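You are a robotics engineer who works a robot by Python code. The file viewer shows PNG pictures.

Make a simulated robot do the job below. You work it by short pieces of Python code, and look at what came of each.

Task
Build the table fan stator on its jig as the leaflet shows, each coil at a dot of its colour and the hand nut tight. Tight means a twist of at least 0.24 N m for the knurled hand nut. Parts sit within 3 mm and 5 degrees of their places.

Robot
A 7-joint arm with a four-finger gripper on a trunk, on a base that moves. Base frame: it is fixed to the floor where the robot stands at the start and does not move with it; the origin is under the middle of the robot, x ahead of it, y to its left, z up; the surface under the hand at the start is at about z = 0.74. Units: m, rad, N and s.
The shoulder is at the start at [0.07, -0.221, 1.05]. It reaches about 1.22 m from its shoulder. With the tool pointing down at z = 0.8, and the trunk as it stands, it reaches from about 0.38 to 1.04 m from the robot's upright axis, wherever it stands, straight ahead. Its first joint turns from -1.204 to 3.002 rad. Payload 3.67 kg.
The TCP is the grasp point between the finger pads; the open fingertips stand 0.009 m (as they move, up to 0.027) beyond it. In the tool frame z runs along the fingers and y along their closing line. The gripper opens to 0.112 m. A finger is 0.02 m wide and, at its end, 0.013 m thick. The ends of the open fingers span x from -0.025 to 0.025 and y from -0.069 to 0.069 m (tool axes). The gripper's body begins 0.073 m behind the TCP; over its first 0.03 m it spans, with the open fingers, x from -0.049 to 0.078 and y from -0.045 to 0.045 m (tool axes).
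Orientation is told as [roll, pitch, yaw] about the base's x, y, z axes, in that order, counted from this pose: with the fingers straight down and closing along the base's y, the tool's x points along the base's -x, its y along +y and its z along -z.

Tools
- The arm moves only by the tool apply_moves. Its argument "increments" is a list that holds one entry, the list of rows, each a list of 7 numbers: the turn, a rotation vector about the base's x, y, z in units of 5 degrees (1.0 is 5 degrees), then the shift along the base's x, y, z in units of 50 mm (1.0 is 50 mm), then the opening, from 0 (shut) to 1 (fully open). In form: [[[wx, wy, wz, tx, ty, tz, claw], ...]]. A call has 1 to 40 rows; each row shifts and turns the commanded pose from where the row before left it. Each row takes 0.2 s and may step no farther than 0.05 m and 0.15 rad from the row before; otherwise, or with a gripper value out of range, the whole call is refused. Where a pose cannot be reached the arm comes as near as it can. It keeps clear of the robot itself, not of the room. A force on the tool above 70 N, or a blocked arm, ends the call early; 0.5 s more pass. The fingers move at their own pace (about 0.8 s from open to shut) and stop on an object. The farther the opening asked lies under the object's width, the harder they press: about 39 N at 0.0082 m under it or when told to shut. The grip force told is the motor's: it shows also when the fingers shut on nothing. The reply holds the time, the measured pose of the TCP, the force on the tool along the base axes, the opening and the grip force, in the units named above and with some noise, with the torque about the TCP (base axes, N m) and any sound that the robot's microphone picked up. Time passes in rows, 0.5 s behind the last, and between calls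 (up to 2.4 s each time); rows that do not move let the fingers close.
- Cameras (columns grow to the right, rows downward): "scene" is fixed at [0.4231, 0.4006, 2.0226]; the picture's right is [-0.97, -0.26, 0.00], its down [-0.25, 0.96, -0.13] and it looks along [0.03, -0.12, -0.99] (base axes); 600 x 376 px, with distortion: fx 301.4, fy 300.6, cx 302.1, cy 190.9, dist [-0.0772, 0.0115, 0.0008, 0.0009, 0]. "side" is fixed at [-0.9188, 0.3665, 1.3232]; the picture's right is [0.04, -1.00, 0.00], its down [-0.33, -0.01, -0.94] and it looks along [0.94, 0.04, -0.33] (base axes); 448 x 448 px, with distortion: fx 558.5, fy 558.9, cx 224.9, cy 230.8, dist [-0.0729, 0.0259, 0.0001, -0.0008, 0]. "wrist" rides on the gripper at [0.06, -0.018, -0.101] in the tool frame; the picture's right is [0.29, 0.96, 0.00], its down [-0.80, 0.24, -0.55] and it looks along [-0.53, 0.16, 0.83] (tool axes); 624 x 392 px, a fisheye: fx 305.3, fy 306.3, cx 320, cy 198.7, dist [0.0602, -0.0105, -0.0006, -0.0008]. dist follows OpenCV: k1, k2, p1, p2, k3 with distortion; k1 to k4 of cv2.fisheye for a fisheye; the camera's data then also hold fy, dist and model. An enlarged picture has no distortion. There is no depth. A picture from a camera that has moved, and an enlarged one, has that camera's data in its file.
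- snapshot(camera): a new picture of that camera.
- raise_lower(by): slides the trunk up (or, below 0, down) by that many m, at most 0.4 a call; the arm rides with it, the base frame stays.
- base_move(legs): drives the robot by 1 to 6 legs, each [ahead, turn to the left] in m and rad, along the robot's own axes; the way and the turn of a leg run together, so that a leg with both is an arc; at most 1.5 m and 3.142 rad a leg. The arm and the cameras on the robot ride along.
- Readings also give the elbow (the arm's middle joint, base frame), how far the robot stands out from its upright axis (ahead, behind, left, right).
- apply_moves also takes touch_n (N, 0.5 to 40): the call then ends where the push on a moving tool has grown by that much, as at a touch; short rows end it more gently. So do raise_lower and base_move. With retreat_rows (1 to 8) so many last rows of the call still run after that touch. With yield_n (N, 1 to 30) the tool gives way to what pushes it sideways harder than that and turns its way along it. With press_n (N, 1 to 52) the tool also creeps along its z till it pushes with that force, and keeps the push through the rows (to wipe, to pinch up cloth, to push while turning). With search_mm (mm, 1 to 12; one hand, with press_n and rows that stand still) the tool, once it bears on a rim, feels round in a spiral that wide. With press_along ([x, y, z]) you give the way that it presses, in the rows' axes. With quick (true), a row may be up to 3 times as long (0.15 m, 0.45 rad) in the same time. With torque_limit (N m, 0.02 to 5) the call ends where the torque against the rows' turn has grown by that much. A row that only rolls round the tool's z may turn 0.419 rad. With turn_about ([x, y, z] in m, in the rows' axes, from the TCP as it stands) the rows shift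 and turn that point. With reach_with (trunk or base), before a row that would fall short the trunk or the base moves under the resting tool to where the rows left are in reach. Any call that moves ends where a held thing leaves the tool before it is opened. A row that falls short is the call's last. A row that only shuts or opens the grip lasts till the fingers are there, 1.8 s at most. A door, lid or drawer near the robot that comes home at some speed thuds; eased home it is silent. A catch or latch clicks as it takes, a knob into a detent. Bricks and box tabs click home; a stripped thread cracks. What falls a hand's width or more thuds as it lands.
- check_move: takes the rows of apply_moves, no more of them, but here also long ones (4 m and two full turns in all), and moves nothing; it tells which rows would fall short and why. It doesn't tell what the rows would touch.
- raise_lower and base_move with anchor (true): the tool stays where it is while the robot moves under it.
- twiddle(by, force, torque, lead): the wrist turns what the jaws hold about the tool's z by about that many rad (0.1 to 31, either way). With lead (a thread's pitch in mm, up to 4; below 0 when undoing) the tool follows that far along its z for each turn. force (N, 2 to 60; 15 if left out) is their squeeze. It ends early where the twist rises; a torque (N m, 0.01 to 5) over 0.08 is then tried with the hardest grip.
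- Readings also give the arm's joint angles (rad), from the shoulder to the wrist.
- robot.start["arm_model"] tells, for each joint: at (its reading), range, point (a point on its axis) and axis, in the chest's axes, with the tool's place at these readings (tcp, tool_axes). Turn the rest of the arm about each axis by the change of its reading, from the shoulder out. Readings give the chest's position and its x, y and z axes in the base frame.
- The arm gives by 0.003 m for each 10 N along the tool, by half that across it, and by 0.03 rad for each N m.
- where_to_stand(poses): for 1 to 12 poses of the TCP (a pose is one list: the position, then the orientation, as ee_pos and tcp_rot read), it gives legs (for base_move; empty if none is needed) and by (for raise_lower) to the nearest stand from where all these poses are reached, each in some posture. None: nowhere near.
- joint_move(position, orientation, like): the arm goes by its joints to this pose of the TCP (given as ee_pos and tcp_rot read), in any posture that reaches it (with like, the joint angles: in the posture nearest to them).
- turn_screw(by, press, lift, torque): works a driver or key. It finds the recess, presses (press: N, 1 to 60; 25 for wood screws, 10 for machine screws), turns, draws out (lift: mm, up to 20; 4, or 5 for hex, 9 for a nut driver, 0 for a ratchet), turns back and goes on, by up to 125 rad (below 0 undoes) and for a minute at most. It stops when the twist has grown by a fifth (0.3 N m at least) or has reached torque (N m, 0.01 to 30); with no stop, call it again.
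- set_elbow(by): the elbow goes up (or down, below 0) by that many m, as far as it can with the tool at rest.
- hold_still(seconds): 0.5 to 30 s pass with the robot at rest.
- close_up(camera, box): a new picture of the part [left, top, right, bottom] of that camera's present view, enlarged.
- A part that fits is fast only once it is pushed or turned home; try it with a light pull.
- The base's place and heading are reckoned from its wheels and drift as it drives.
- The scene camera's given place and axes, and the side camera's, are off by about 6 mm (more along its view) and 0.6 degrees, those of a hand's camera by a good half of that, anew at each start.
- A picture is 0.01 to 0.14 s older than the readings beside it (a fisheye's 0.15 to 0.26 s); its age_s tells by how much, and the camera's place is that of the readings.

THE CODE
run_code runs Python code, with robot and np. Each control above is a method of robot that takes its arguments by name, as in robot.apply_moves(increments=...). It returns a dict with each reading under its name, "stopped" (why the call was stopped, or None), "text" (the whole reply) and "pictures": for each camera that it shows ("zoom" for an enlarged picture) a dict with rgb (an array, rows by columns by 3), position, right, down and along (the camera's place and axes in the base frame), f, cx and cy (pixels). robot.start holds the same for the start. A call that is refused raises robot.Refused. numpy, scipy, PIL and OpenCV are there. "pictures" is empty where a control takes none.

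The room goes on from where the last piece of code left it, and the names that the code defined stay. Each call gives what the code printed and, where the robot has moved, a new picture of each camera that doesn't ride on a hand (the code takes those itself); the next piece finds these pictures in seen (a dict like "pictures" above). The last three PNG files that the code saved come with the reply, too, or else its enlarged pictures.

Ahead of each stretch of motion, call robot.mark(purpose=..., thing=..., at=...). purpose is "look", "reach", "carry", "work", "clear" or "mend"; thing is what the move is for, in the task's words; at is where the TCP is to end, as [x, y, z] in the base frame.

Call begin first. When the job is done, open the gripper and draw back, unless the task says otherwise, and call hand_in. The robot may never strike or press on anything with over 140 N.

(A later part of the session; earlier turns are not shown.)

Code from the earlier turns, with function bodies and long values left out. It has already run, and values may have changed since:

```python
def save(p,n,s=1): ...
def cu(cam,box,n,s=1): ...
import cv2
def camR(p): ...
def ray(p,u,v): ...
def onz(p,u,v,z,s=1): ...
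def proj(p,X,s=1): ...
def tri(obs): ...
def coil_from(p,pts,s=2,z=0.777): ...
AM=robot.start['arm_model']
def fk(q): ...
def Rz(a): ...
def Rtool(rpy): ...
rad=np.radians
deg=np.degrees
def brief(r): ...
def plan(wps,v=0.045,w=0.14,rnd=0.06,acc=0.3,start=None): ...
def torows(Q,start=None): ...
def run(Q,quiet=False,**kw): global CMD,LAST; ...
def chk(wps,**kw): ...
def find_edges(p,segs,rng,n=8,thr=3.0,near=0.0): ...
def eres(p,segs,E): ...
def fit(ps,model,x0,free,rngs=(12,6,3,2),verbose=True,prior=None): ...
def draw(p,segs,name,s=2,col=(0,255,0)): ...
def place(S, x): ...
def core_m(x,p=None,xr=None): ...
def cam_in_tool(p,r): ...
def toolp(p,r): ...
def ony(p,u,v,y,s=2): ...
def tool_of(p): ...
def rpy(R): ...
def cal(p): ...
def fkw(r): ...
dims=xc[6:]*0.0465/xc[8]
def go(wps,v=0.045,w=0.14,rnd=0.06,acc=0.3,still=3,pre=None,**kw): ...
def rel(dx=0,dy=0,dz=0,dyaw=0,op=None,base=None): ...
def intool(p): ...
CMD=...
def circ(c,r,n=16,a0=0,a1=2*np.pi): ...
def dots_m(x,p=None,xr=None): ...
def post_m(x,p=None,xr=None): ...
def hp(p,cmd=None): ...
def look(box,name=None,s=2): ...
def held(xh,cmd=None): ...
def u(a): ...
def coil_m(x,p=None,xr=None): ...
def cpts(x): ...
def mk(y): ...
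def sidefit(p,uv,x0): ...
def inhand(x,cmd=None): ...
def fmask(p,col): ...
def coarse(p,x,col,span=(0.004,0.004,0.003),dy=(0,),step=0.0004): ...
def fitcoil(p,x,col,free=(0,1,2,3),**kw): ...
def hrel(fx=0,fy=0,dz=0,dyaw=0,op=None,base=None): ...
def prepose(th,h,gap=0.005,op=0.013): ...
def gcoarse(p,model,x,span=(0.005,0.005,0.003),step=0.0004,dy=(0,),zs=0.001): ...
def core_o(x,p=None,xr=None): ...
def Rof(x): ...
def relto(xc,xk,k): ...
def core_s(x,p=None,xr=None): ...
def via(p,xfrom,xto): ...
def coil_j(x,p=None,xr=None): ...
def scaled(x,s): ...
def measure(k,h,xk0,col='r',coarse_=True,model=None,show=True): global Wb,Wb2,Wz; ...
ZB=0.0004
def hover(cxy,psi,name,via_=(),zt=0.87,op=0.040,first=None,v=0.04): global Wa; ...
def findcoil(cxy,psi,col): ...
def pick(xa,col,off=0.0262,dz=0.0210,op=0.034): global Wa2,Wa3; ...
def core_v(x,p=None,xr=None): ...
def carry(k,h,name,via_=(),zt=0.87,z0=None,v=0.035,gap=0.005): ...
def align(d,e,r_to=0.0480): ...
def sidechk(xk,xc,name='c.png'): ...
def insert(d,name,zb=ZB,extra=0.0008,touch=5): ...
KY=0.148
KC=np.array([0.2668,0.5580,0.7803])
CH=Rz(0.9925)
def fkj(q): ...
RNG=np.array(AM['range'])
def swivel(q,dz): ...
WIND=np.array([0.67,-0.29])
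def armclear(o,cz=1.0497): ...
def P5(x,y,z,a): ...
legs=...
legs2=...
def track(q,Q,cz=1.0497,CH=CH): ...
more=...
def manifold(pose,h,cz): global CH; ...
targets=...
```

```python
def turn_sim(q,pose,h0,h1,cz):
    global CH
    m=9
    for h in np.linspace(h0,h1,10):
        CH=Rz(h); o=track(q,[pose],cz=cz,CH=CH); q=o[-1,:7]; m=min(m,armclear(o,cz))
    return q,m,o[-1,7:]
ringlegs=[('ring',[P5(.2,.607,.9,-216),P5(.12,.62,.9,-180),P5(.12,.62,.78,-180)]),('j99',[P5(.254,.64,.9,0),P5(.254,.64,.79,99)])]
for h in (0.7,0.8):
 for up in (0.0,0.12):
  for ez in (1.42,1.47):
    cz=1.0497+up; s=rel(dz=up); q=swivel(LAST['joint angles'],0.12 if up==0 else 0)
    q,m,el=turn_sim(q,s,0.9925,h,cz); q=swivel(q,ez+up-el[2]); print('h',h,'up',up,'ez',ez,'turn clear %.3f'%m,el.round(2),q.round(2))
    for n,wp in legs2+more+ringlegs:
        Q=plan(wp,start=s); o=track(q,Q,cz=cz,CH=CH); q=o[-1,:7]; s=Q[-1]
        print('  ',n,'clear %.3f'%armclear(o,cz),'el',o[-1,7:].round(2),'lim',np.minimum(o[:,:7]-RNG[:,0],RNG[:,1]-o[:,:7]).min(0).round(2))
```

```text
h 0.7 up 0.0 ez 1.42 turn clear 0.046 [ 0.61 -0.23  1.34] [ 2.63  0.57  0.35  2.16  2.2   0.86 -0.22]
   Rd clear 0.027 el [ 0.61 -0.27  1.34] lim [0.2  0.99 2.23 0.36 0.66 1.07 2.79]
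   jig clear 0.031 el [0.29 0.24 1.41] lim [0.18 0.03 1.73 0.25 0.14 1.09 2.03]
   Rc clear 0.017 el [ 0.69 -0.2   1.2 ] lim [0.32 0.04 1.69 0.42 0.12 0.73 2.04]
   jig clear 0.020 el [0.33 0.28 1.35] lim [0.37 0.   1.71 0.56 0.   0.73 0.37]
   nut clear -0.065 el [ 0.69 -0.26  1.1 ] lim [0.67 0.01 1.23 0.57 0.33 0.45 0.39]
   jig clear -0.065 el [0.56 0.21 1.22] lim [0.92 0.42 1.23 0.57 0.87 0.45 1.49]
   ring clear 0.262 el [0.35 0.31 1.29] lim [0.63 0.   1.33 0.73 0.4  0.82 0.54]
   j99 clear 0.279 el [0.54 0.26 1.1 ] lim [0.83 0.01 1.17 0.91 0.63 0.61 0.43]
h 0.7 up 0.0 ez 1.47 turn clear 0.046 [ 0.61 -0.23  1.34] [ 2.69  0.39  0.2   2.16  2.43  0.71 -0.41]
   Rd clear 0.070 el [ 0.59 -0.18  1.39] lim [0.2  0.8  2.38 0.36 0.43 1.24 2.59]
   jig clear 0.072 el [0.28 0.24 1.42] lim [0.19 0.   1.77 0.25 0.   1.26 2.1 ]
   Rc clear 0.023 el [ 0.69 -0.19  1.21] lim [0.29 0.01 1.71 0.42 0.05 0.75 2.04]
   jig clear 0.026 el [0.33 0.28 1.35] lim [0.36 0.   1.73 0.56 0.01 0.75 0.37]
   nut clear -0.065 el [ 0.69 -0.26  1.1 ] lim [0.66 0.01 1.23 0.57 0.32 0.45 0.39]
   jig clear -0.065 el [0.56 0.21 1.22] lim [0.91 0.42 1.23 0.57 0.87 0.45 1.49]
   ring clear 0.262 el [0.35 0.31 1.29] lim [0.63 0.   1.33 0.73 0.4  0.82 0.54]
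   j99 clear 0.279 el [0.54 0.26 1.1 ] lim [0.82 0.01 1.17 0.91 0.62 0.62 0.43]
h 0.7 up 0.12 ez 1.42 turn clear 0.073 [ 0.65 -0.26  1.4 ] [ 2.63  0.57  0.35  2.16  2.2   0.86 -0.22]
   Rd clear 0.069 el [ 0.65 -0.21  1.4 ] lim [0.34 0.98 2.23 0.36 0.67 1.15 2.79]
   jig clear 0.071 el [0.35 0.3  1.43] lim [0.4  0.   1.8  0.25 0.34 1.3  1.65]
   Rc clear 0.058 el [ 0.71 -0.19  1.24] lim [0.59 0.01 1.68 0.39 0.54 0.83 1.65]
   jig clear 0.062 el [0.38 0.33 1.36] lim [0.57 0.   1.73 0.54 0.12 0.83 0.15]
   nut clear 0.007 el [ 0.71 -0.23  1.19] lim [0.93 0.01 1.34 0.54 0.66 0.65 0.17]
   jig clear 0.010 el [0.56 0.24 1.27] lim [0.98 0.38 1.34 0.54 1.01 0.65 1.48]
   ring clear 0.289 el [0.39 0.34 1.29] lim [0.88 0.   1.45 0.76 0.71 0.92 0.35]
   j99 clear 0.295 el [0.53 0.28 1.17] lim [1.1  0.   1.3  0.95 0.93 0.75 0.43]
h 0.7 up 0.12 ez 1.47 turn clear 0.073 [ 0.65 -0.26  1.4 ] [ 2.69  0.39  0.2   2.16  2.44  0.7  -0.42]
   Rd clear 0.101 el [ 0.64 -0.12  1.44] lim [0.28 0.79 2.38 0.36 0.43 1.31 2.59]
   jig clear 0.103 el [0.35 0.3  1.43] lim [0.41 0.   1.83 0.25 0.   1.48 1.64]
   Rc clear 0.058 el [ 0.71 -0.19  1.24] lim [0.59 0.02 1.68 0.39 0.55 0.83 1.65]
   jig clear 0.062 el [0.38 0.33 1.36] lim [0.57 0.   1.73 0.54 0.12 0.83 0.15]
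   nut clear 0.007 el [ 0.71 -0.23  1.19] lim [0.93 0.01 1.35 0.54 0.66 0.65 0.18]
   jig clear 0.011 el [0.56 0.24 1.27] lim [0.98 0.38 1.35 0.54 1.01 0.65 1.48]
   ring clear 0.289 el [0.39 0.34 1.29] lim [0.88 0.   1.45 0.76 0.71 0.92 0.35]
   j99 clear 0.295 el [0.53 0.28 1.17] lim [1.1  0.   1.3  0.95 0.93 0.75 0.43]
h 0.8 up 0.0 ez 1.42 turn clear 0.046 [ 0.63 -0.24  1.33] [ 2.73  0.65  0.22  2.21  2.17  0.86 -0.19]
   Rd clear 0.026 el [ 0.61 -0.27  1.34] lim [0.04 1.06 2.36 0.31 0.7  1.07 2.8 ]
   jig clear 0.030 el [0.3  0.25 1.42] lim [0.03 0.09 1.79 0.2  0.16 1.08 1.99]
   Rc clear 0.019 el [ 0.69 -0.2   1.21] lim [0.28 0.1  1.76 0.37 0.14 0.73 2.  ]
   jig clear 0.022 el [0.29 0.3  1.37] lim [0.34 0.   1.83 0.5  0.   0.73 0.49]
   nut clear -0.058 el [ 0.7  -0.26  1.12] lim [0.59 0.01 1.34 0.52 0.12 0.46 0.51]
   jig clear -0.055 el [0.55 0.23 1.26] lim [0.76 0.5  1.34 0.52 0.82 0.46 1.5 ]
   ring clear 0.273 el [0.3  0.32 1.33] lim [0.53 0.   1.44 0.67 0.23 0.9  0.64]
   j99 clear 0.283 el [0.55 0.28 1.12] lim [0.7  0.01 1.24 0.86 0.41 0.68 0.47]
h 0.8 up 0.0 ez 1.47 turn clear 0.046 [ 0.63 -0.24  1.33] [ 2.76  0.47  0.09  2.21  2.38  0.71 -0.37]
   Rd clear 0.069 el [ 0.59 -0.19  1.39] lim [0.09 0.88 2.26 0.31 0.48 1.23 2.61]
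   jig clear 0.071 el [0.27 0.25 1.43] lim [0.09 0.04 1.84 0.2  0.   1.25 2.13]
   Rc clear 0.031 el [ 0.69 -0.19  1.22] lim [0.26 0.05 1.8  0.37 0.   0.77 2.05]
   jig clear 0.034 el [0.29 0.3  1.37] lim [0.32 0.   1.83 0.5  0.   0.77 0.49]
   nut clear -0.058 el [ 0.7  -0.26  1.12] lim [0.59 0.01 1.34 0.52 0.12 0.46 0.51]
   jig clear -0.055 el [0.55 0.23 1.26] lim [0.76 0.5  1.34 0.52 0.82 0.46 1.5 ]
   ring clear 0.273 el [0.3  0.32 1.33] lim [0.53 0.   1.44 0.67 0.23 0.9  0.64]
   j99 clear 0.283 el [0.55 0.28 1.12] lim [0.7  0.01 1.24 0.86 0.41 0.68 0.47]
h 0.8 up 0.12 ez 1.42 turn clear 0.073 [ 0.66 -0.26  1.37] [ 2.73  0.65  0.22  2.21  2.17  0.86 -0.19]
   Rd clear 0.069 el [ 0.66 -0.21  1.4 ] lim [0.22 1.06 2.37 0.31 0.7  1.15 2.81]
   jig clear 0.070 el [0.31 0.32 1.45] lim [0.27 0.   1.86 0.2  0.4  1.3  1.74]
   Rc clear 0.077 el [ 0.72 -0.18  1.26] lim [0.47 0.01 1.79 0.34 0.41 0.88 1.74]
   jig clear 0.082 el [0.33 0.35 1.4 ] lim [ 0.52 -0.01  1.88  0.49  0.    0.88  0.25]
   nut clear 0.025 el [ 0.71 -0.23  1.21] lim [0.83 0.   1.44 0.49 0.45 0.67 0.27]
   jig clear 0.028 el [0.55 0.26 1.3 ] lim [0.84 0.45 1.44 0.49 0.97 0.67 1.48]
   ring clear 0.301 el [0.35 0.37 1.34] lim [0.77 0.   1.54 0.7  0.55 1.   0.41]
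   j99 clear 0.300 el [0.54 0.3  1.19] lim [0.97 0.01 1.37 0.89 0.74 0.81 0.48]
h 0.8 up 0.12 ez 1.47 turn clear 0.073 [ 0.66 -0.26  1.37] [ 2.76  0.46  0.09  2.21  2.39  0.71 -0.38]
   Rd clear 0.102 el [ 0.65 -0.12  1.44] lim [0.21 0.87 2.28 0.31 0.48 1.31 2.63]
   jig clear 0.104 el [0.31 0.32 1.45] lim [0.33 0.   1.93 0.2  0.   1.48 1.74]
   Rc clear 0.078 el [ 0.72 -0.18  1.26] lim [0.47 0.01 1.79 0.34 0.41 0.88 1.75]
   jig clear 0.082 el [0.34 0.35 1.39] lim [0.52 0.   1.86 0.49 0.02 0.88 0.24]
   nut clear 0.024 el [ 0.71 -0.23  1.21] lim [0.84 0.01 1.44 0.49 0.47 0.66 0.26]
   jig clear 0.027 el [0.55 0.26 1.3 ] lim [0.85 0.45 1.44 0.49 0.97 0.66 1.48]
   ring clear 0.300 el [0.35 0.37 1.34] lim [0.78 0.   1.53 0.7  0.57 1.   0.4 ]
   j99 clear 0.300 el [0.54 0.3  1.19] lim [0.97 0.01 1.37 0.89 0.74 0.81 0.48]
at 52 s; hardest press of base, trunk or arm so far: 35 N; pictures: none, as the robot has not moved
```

```python
def sync(r):
    global CMD,LAST
    y=r['tcp_rot'][2]; y+=2*np.pi*round((CMD[3]-y)/2/np.pi); CMD=np.array([*r['ee_pos'],y,CMD[4]]); LAST=r; brief(r)
robot.mark(purpose='mend',thing='arm, clear of the coil winder',at=[CMD[0],CMD[1],CMD[2]+0.18])
r=robot.raise_lower(by=0.18); sync(r)
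if not r['stopped']:
    r=robot.base_move(legs=[[0,-0.18]],anchor=True); sync(r)
if not r['stopped']:
    r=robot.set_elbow(by=float(1.61-r['elbow'][2])); sync(r); print(r['text'])
Se=cu('scene',[240,0,340,63],'a.png',2)
```

```text
{'t': 55.3, 'stopped': None, 'ee_pos': [0.6198, 0.2003, 1.0787], 'tcp_rot': [-0.005, 0.009, -1.432], 'wrist_force': [-0.4, -0.7, 0.3], 'ft_torque': [0.0, -0.01, 0.02], 'grip_width': 0.0354, 'grasp_force': 0.2, 'joint angles': [2.656, 1.403, 0.585, 2.29, 1.747, 1.536, 0.086], 'elbow': [0.6923, -0.2768, 1.3088]}
  extra: {'the forearm leant on something, up to 5 N': '', 'hardest press of base, trunk or arm so far': '35 N', 'stops so far': 1}
{'t': 57.9, 'stopped': None, 'ee_pos': [0.62, 0.2001, 1.0798], 'tcp_rot': [-0.004, 0.003, -1.439], 'wrist_force': [0.7, 0.1, -0.4], 'ft_torque': [0.02, 0.0, 0.01], 'grip_width': 0.0354, 'grasp_force': 0.1, 'joint angles': [2.464, 1.054, 0.679, 2.21, 1.862, 1.285, 0.033], 'elbow': [0.6622, -0.2633, 1.4265]}
  extra: {'hardest press of base, trunk or arm so far': '35 N', 'stops so far': 1}
{'t': 59.8, 'stopped': None, 'ee_pos': [0.6196, 0.2012, 1.0807], 'tcp_rot': [-0.004, 0.003, -1.439], 'wrist_force': [-0.6, 0.5, -0.4], 'ft_torque': [-0.01, -0.05, -0.04], 'grip_width': 0.0354, 'grasp_force': 0.0, 'joint angles': [2.752, 0.625, 0.175, 2.21, 2.208, 0.833, -0.223], 'elbow': [0.5592, -0.1668, 1.6059]}
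  extra: {'hardest press of base, trunk or arm so far': '35 N', 'stops so far': 1}
t: 59.8
ee_pos: [0.6196, 0.2012, 1.0807]
tcp_rot: [-0.004, 0.003, -1.439]
wrist_force: [-0.6, 0.5, -0.4]
ft_torque: [-0.01, -0.05, -0.04]
grip_width: 0.0354
grasp_force: 0.0
joint angles: [2.752, 0.625, 0.175, 2.21, 2.208, 0.833, -0.223]
elbow: [0.5592, -0.1668, 1.6059]
trunk travel left (down, up): [-0.676, 0.164]
robot x, y, heading: [0.0037, 0.0005, 0.81]
stands out: [0.643, 0.28, 0.3, 0.613]
chest position: [0.0003, -0.0003, 1.2275]
chest axes: [[0.6883, 0.7254, -0.0002], [-0.7254, 0.6883, -0.0007], [-0.0004, 0.0006, 1.0]]
hardest press of base, trunk or arm so far: 35 N
stops so far: 1
at 60 s; hardest press of base, trunk or arm so far: 35 N; pictures: scene, side, a.png
```

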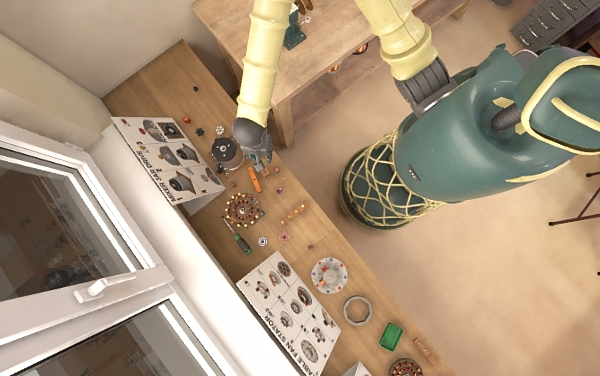

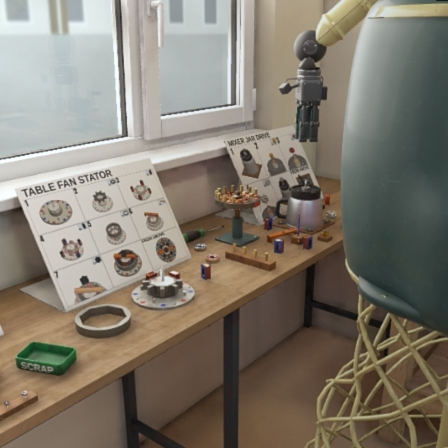

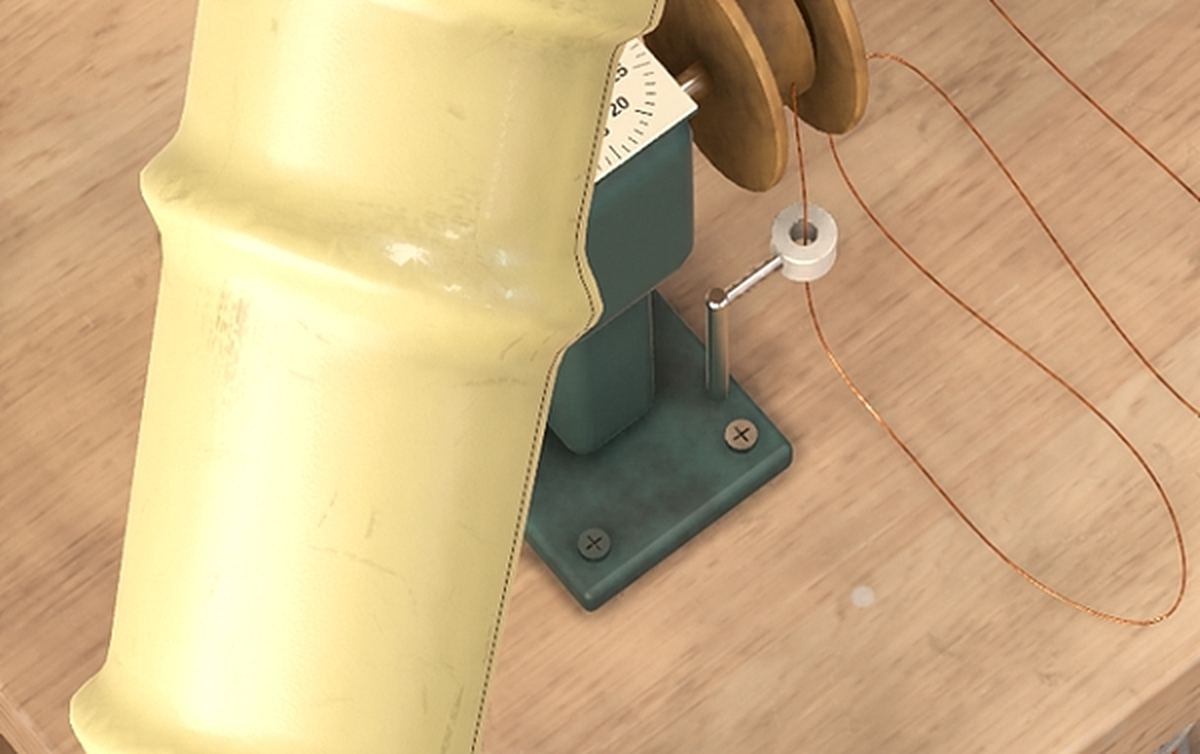

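```python
CH=Rz(0.811); FIX=np.array([0.004,-0.003])
def torows(Q,start=None):
    d=np.diff(np.vstack([CMD if start is None else start,Q]),axis=0); wt=np.linalg.norm(d[:,:3],axis=1); wt=wt/(wt.sum()+1e-12)
    return [[float(deg(FIX[0]*k)/5),float(deg(FIX[1]*k)/5),float(deg(e[3])/5),*[float(x/0.05) for x in e[:3]],float(np.clip(q[4]/0.112,0,1))] for e,q,k in zip(d,Q,wt)]
_run0=run
def run(Q,quiet=False,**kw):
    global FIX
    mv=np.abs(Q[:,:3]-CMD[:3]).max()>1e-6
    r=_run0(Q[:40],quiet=quiet or len(Q)>40,**kw)
    if mv: FIX=np.zeros(2)
    if len(Q)>40 and not r['stopped']: r=_run0(Q[40:],quiet=quiet,**kw)
    return r
def chk(wps,need=0.03,**kw):
    Q=plan(wps,**kw); Q2=Q if len(Q)<=40 else Q[::-1][::2][::-1]; cz=LAST['chest position'][2]
    t=robot.check_move(increments=[torows(Q2)])['text']; o=track(LAST['joint angles'],Q,cz=cz,CH=CH); c=armclear(o,cz)
    print(len(Q),'rows:',t,'| winder clearance %.3f'%c,'elbow end',o[-1,7:],'min z %.2f'%o[:,9].min(),'max nd %.2f'%(o[:,7:9]@[0.593,0.805]).max(),'lim',np.minimum(o[:,:7]-RNG[:,0],RNG[:,1]-o[:,:7]).min(0).round(2))
    return t.startswith('every row') and c>need
cxy=[0.792,0.047]; psi=rad(-107.7); t=np.r_[cxy,0]+0.0245*u(psi)
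wp=[[t[0],t[1],0.93,psi,0.04],[t[0],t[1],0.826,psi,0.04]]
if chk(wp):
    robot.mark(purpose='reach',thing='red coil',at=[t[0],t[1],0.781])
    r=go(wp,v=0.04); Wa=look([250,30,400,180]); xa=findcoil(cxy,psi,'r')
    w=robot.snapshot(camera='wrist')['pictures']['wrist']; save(w,'b.png',2)
    Dj=cu('side',[260,130,370,240],'c.png',2)
```

```text
12 rows: every row is in reach | winder clearance 0.100 elbow end [ 0.6655 -0.1868  1.4638] min z 1.46 max nd 0.24 lim [0.21 1.03 2.35 0.3  0.66 1.18 2.79]
{'t': 63.3, 'stopped': None, 'ee_pos': [0.7844, 0.0239, 0.8253], 'tcp_rot': [-0.003, 0.011, -1.882], 'wrist_force': [1.1, 0.1, -0.6], 'ft_torque': [-0.03, -0.02, 0.01], 'grip_width': 0.0402, 'grasp_force': 0.1, 'joint angles': [2.424, 0.838, -0.176, 1.967, 1.963, 0.48, -0.068], 'elbow': [0.6663, -0.1874, 1.4646]}
  extra: {'mean force': [-0.01, -0.01, -0.22], "joints allow a turn about the tool's z of": [3.665, -2.967], 'hardest press of base, trunk or arm so far': '35 N', 'stops so far': 1}
coarse 0.51 fit [ 0.7954  0.0472  0.7621 -1.9298  0.      0.      0.0116  0.0075  0.0187  0.0047  0.01    0.0014] n 98 med 0.11 inl 1.00
at 63 s; hardest press of base, trunk or arm so far: 35 N; pictures: scene, side, a.png, b.png, c.png
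```

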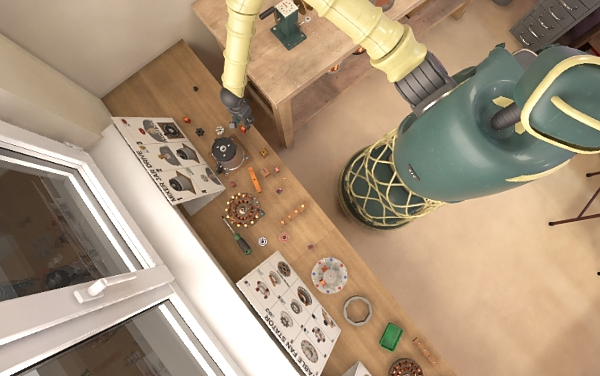

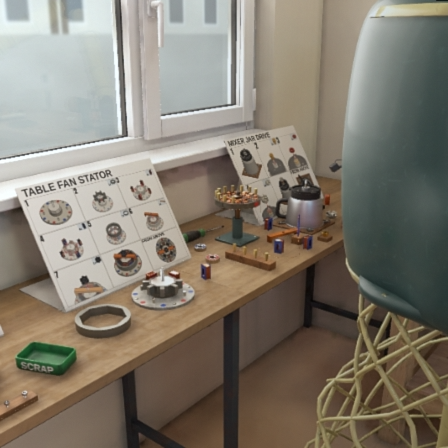

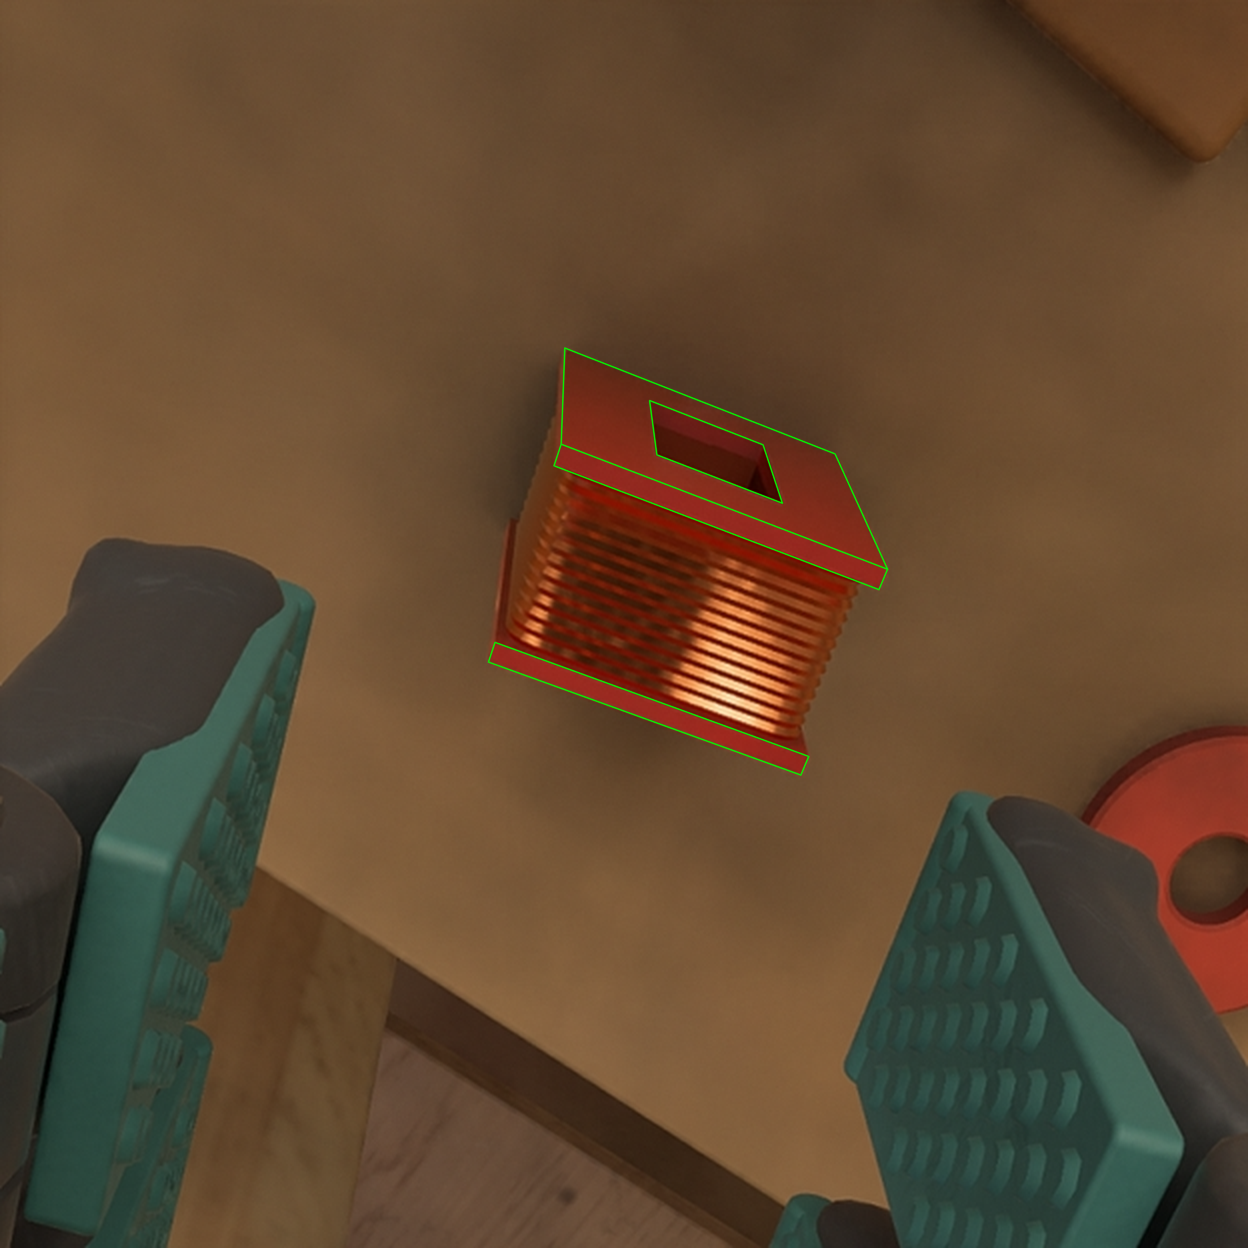

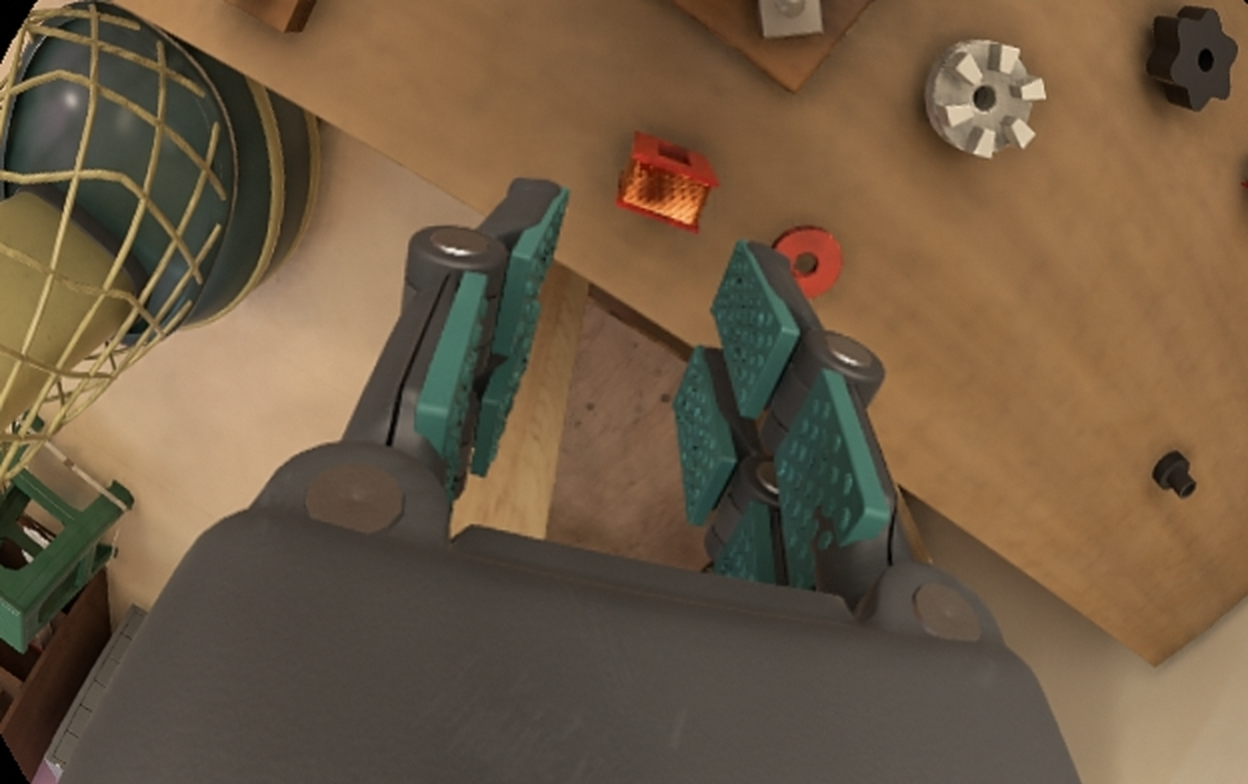

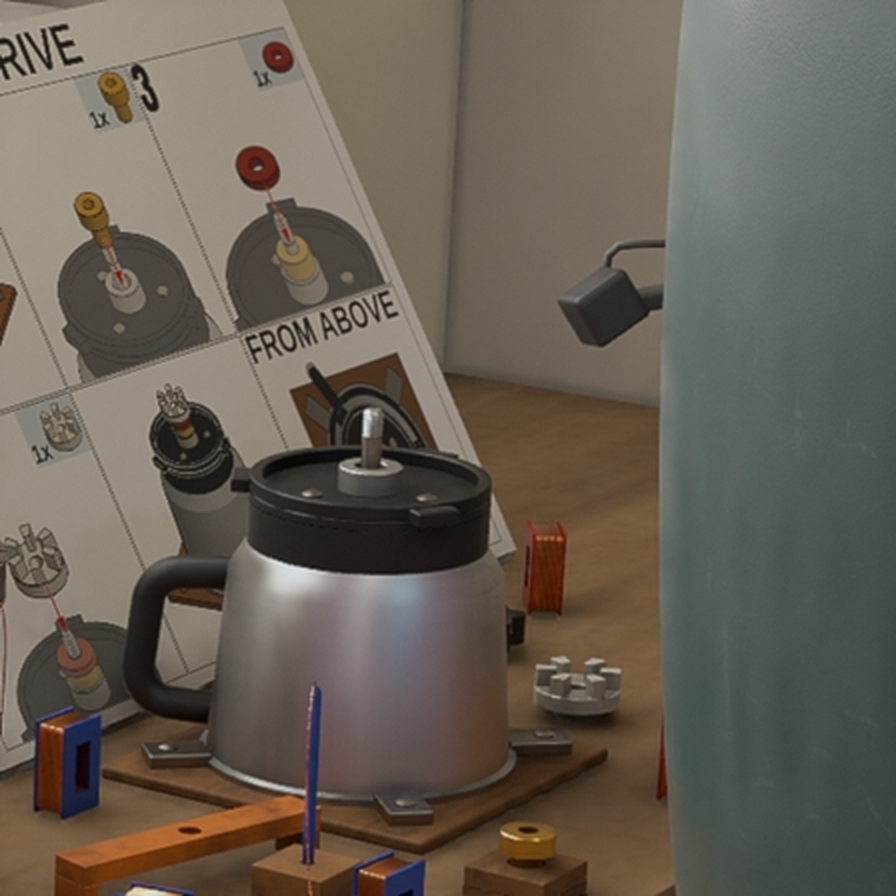

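```python
Wn0=look([545,0,624,70],'b.png')
FIX=np.array([0.001,-0.005])
ha=pick(xa,'r',off=0.0258)
th=KY-3*np.pi/4; q=prepose(th,ha); 
chk([rel(dz=0.125),rel(dz=0.11,base=q),rel(dz=0.04,base=q)],rnd=0.03)
```

```text
{'t': 65.6, 'stopped': None, 'ee_pos': [0.7863, 0.0226, 0.7824], 'tcp_rot': [0.0, 0.012, -1.928], 'wrist_force': [-0.2, 1.0, 0.5], 'ft_torque': [0.03, 0.02, 0.02], 'grip_width': 0.0345, 'grasp_force': 0.1, 'joint angles': [2.313, 0.817, -0.157, 1.93, 1.951, 0.4, 0.003], 'elbow': [0.6829, -0.161, 1.4397]}
  extra: {'mean force': [0.32, -0.01, -0.04], "joints allow a turn about the tool's z of": [3.665, -3.142], 'hardest press of base, trunk or arm so far': '35 N', 'stops so far': 1}
coarse 0.58 fit [ 0.7946  0.0482  0.7612 -1.9305  0.      0.      0.0116  0.0075  0.0187  0.0047  0.01    0.0014] n 101 med 0.09 inl 0.98
[-0.0264 -0.0011 -0.0219 -0.0007  0.      0.    ]
{'t': 66.6, 'stopped': None, 'ee_pos': [0.785, 0.0241, 0.7834], 'tcp_rot': [-0.002, 0.012, -1.928], 'wrist_force': [-0.6, 0.1, 0.6], 'ft_torque': [-0.02, 0.0, 0.01], 'grip_width': 0.0238, 'grasp_force': 35.8, 'joint angles': [2.313, 0.819, -0.155, 1.932, 1.953, 0.401, 0.002], 'elbow': [0.683, -0.1579, 1.4396]}
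  extra: {'mean force': [-0.4, 0.68, 0.28], "joints allow a turn about the tool's z of": [3.665, -3.142], 'hardest press of base, trunk or arm so far': '35 N', 'stops so far': 1}
coarse 0.56 fit [ 0.7944  0.0485  0.7601 -1.9326 -0.003  -0.0015  0.0116  0.0075  0.0187  0.0047  0.01    0.0014] n 108 med 0.09 inl 0.99
held [-0.0261 -0.0003 -0.023  -0.0028  0.0024 -0.0023]
24 rows: every row is in reach | winder clearance 0.095 elbow end [0.3136 0.3307 1.4989] min z 1.44 max nd 0.45 lim [0.37 0.   1.92 0.21 0.34 1.43 1.68]
at 67 s; hardest press of base, trunk or arm so far: 35 N; pictures: scene, side, b.png, a.png
```

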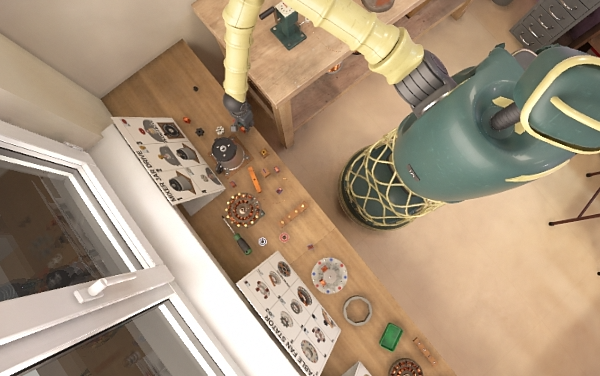

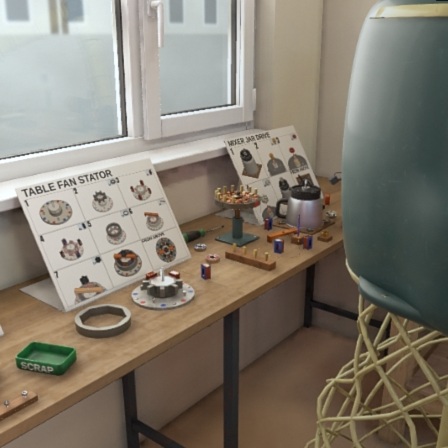

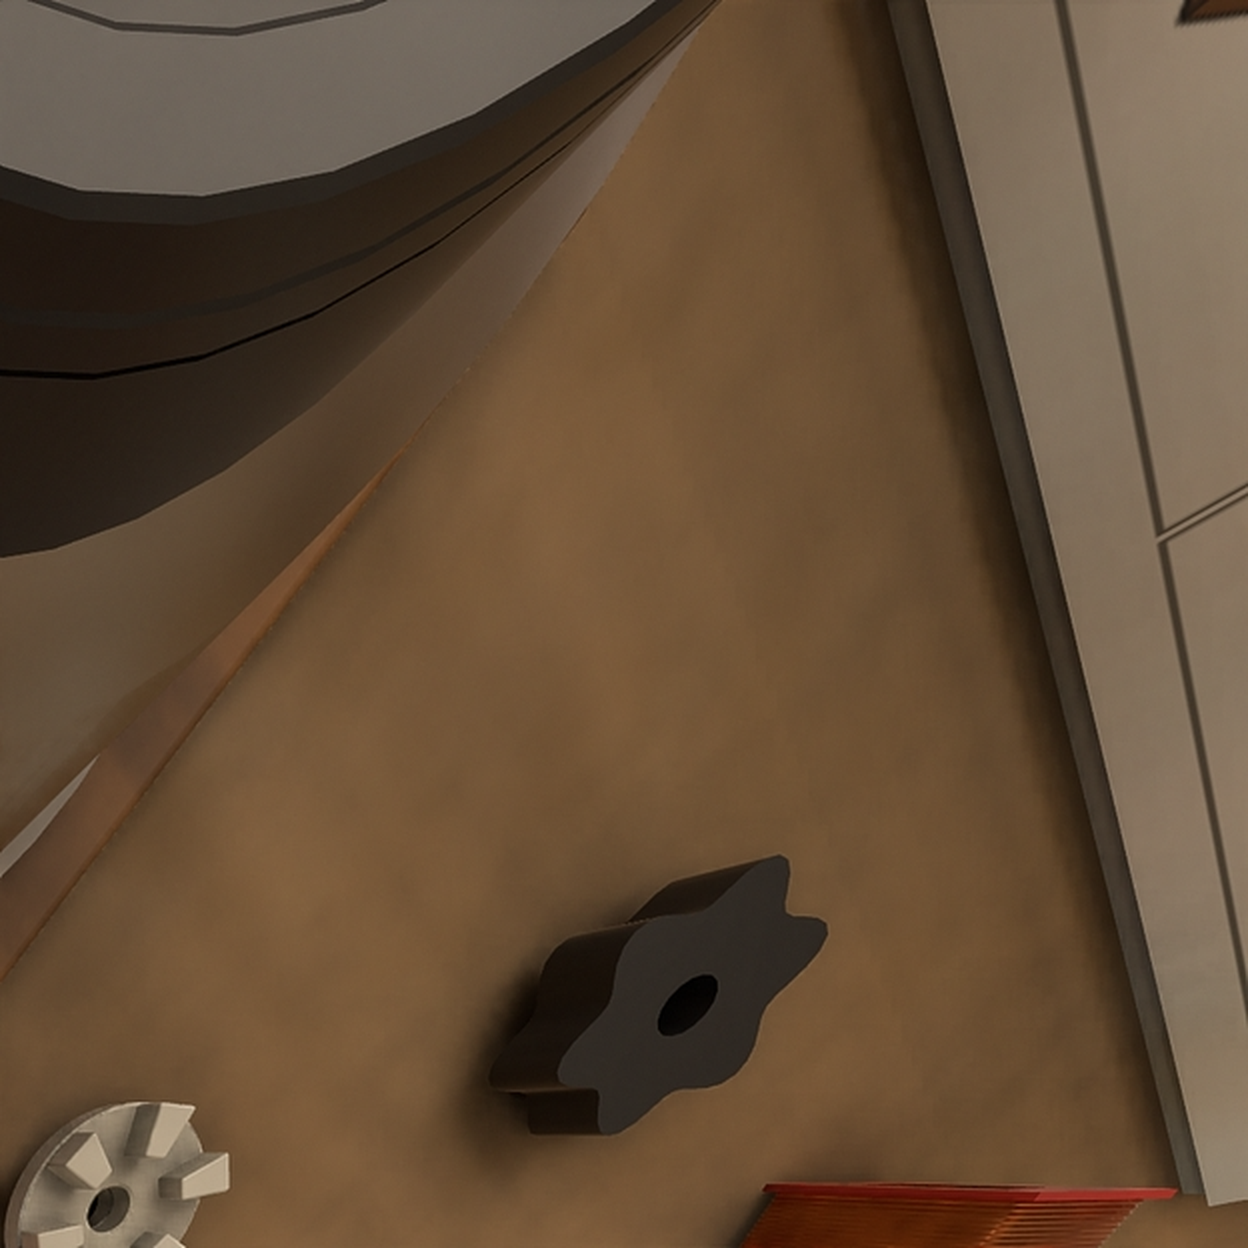

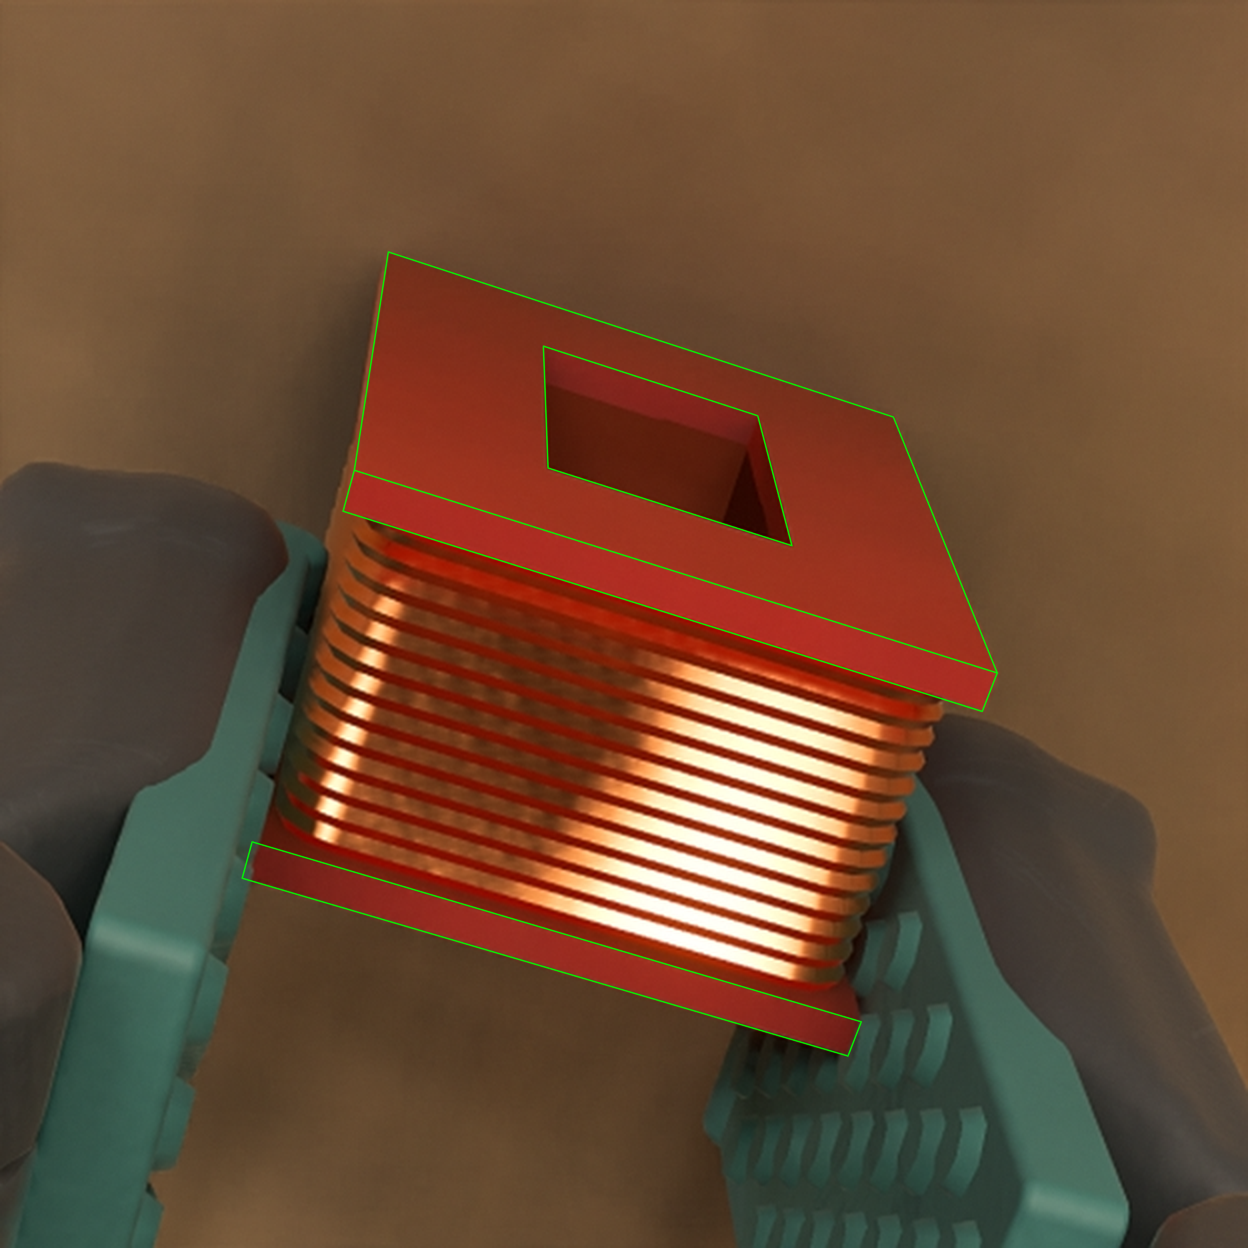

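```python
Q=plan([rel(dz=0.125),rel(dz=0.11,base=q),q],rnd=0.03); o=track(LAST['joint angles'],Q,cz=LAST['chest position'][2],CH=CH); print(np.c_[Q[:,:3],o][::2].round(2))
print(robot.check_move(increments=[torows(Q)])['text'])
```

```text
[[ 0.79  0.02  0.79  2.33  0.81 -0.16  1.94  1.96  0.43 -0.    0.68 -0.16  1.45]
 [ 0.79  0.02  0.85  2.49  0.82 -0.2   1.98  2.01  0.52 -0.05  0.65 -0.19  1.48]
 [ 0.75  0.05  0.91  2.59  0.75 -0.2   2.08  2.05  0.55  0.01  0.63 -0.19  1.53]
 [ 0.68  0.11  0.91  2.52  0.59 -0.12  2.18  2.04  0.44  0.24  0.61 -0.1   1.56]
 [ 0.61  0.17  0.91  2.46  0.4  -0.03  2.26  2.06  0.32  0.46  0.58 -0.    1.58]
 [ 0.54  0.22  0.91  2.43  0.21  0.07  2.3   2.12  0.24  0.65  0.53  0.09  1.59]
 [ 0.47  0.28  0.91  2.41  0.05  0.2   2.3   2.21  0.21  0.8   0.48  0.16  1.59]
 [ 0.4   0.34  0.9   2.41 -0.08  0.34  2.27  2.31  0.22  0.92  0.42  0.21  1.59]
 [ 0.33  0.39  0.9   2.4  -0.19  0.47  2.2   2.4   0.27  1.02  0.38  0.24  1.58]
 [ 0.26  0.45  0.9   2.39 -0.29  0.59  2.09  2.48  0.34  1.1   0.33  0.27  1.57]
 [ 0.22  0.49  0.86  2.31 -0.39  0.62  1.99  2.44  0.36  1.24  0.31  0.32  1.52]
 [ 0.22  0.49  0.8   2.17 -0.4   0.59  1.94  2.18  0.34  1.45  0.33  0.34  1.47]]
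every row is in reach
at 67 s; hardest press of base, trunk or arm so far: 35 N; pictures: scene, side
```

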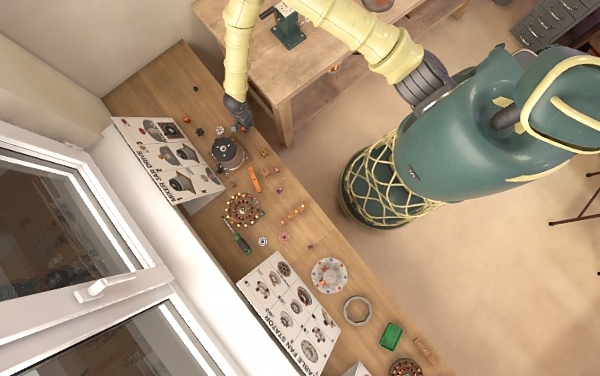

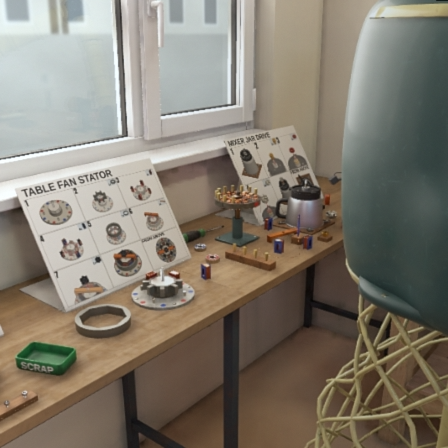

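```python
robot.mark(purpose='carry',thing='red coil',at=list(q[:3]-0.021*u(th)))
r=go([rel(dz=0.125),rel(dz=0.11,base=q),rel(dz=0.038,base=q)],rnd=0.04,v=0.04,still=4)
Wb=look([170,0,470,200])
xk=gcoarse(Wb,core_v,np.r_[KC,0.138,0,0,dims],span=(.012,.012,.003),step=0.0005,dy=(-0.012,0,0.012),zs=0.0015)
xk=fit(Wb,core_v,xk,range(6),rngs=(4,2,1.5)); draw(Wb,core_v(xk),'a.png'); print(CMD)
```

```text
{'t': 72.7, 'stopped': None, 'ee_pos': [0.2151, 0.4895, 0.8328], 'tcp_rot': [0.004, 0.011, -2.205], 'wrist_force': [-0.4, 0.2, -0.9], 'ft_torque': [-0.01, 0.01, -0.03], 'grip_width': 0.0238, 'grasp_force': 35.5, 'joint angles': [2.11, -0.237, 0.721, 1.97, 1.908, 0.538, 1.646], 'elbow': [0.408, 0.3226, 1.4617]}
  extra: {'mean force': [-0.05, 0.07, -0.59], "joints allow a turn about the tool's z of": [0.698, -4.712], 'hardest press of base, trunk or arm so far': '35 N', 'stops so far': 1}
gcoarse 0.69 fit [ 0.2688  0.5572  0.7791  0.1326 -0.0007 -0.002   0.0265  0.0307  0.0465  0.0045] n 131 med 0.04 inl 1.00
[ 0.2165  0.4895  0.8315 -2.2054  0.013 ]
at 73 s; hardest press of base, trunk or arm so far: 35 N; pictures: scene, side, a.png
```

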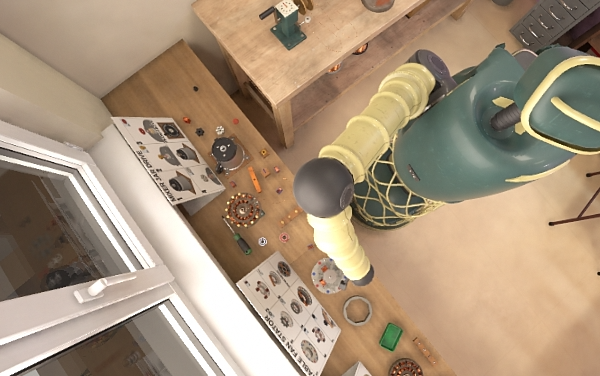

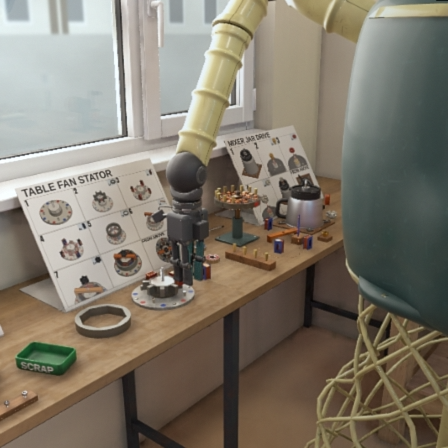

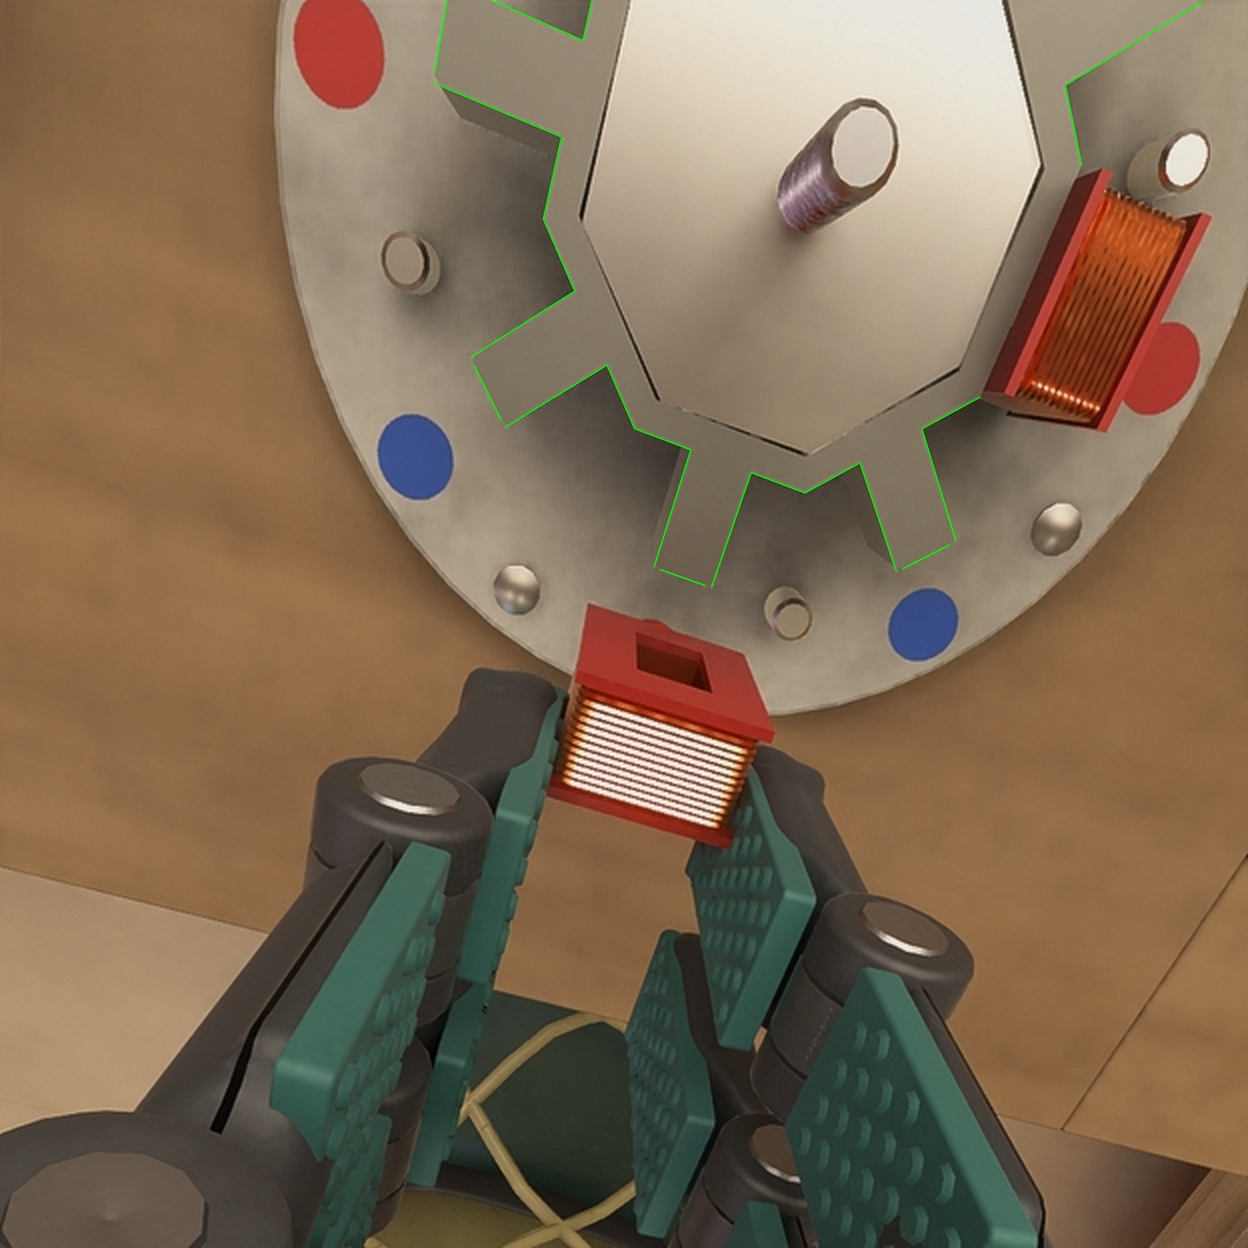

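```python
KC=xk[:3].copy(); KY=xk[3]
th=KY-3*np.pi/4; q=prepose(th,ha,gap=0.003); q[2]+=ZB
r=go([q],v=0.015,still=4)
xk,xc,d,e=measure(-3,ha,xk,model=core_v); sidechk(xk,xc); print(CMD)
```

```text
{'t': 74.8, 'stopped': None, 'ee_pos': [0.2189, 0.4912, 0.7945], 'tcp_rot': [0.004, 0.009, -2.222], 'wrist_force': [-1.1, 0.2, -0.1], 'ft_torque': [0.01, 0.0, 0.01], 'grip_width': 0.0238, 'grasp_force': 36.1, 'joint angles': [1.986, -0.197, 0.733, 1.934, 1.756, 0.606, 1.742], 'elbow': [0.4414, 0.3301, 1.4053]}
  extra: {'mean force': [0.08, -0.08, -0.63], "joints allow a turn about the tool's z of": [1.222, -4.712], 'hardest press of base, trunk or arm so far': '35 N', 'stops so far': 1}
gcoarse 0.77 fit [0.269  0.5573 0.7787 0.1347 0.0014 0.002  0.0265 0.0307 0.0465 0.0045] n 229 med 0.09 inl 1.00
fit [ 0.2343  0.5118  0.7695 -2.2233 -0.0096 -0.0041  0.0116  0.0075  0.0187  0.0047  0.01    0.0014] n 96 med 0.09 inl 0.99
in hand [-0.026  -0.0001 -0.0232 -0.0026  0.0091 -0.0051]
front face r,t,z (mm) [49.7564 -0.003   0.6001] rot (deg) [ 0.6639 -0.288  -0.105 ]
[ 0.2186  0.4911  0.7927 -2.2207  0.013 ]
at 75 s; hardest press of base, trunk or arm so far: 35 N; pictures: scene, side, a.png, c.png
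```

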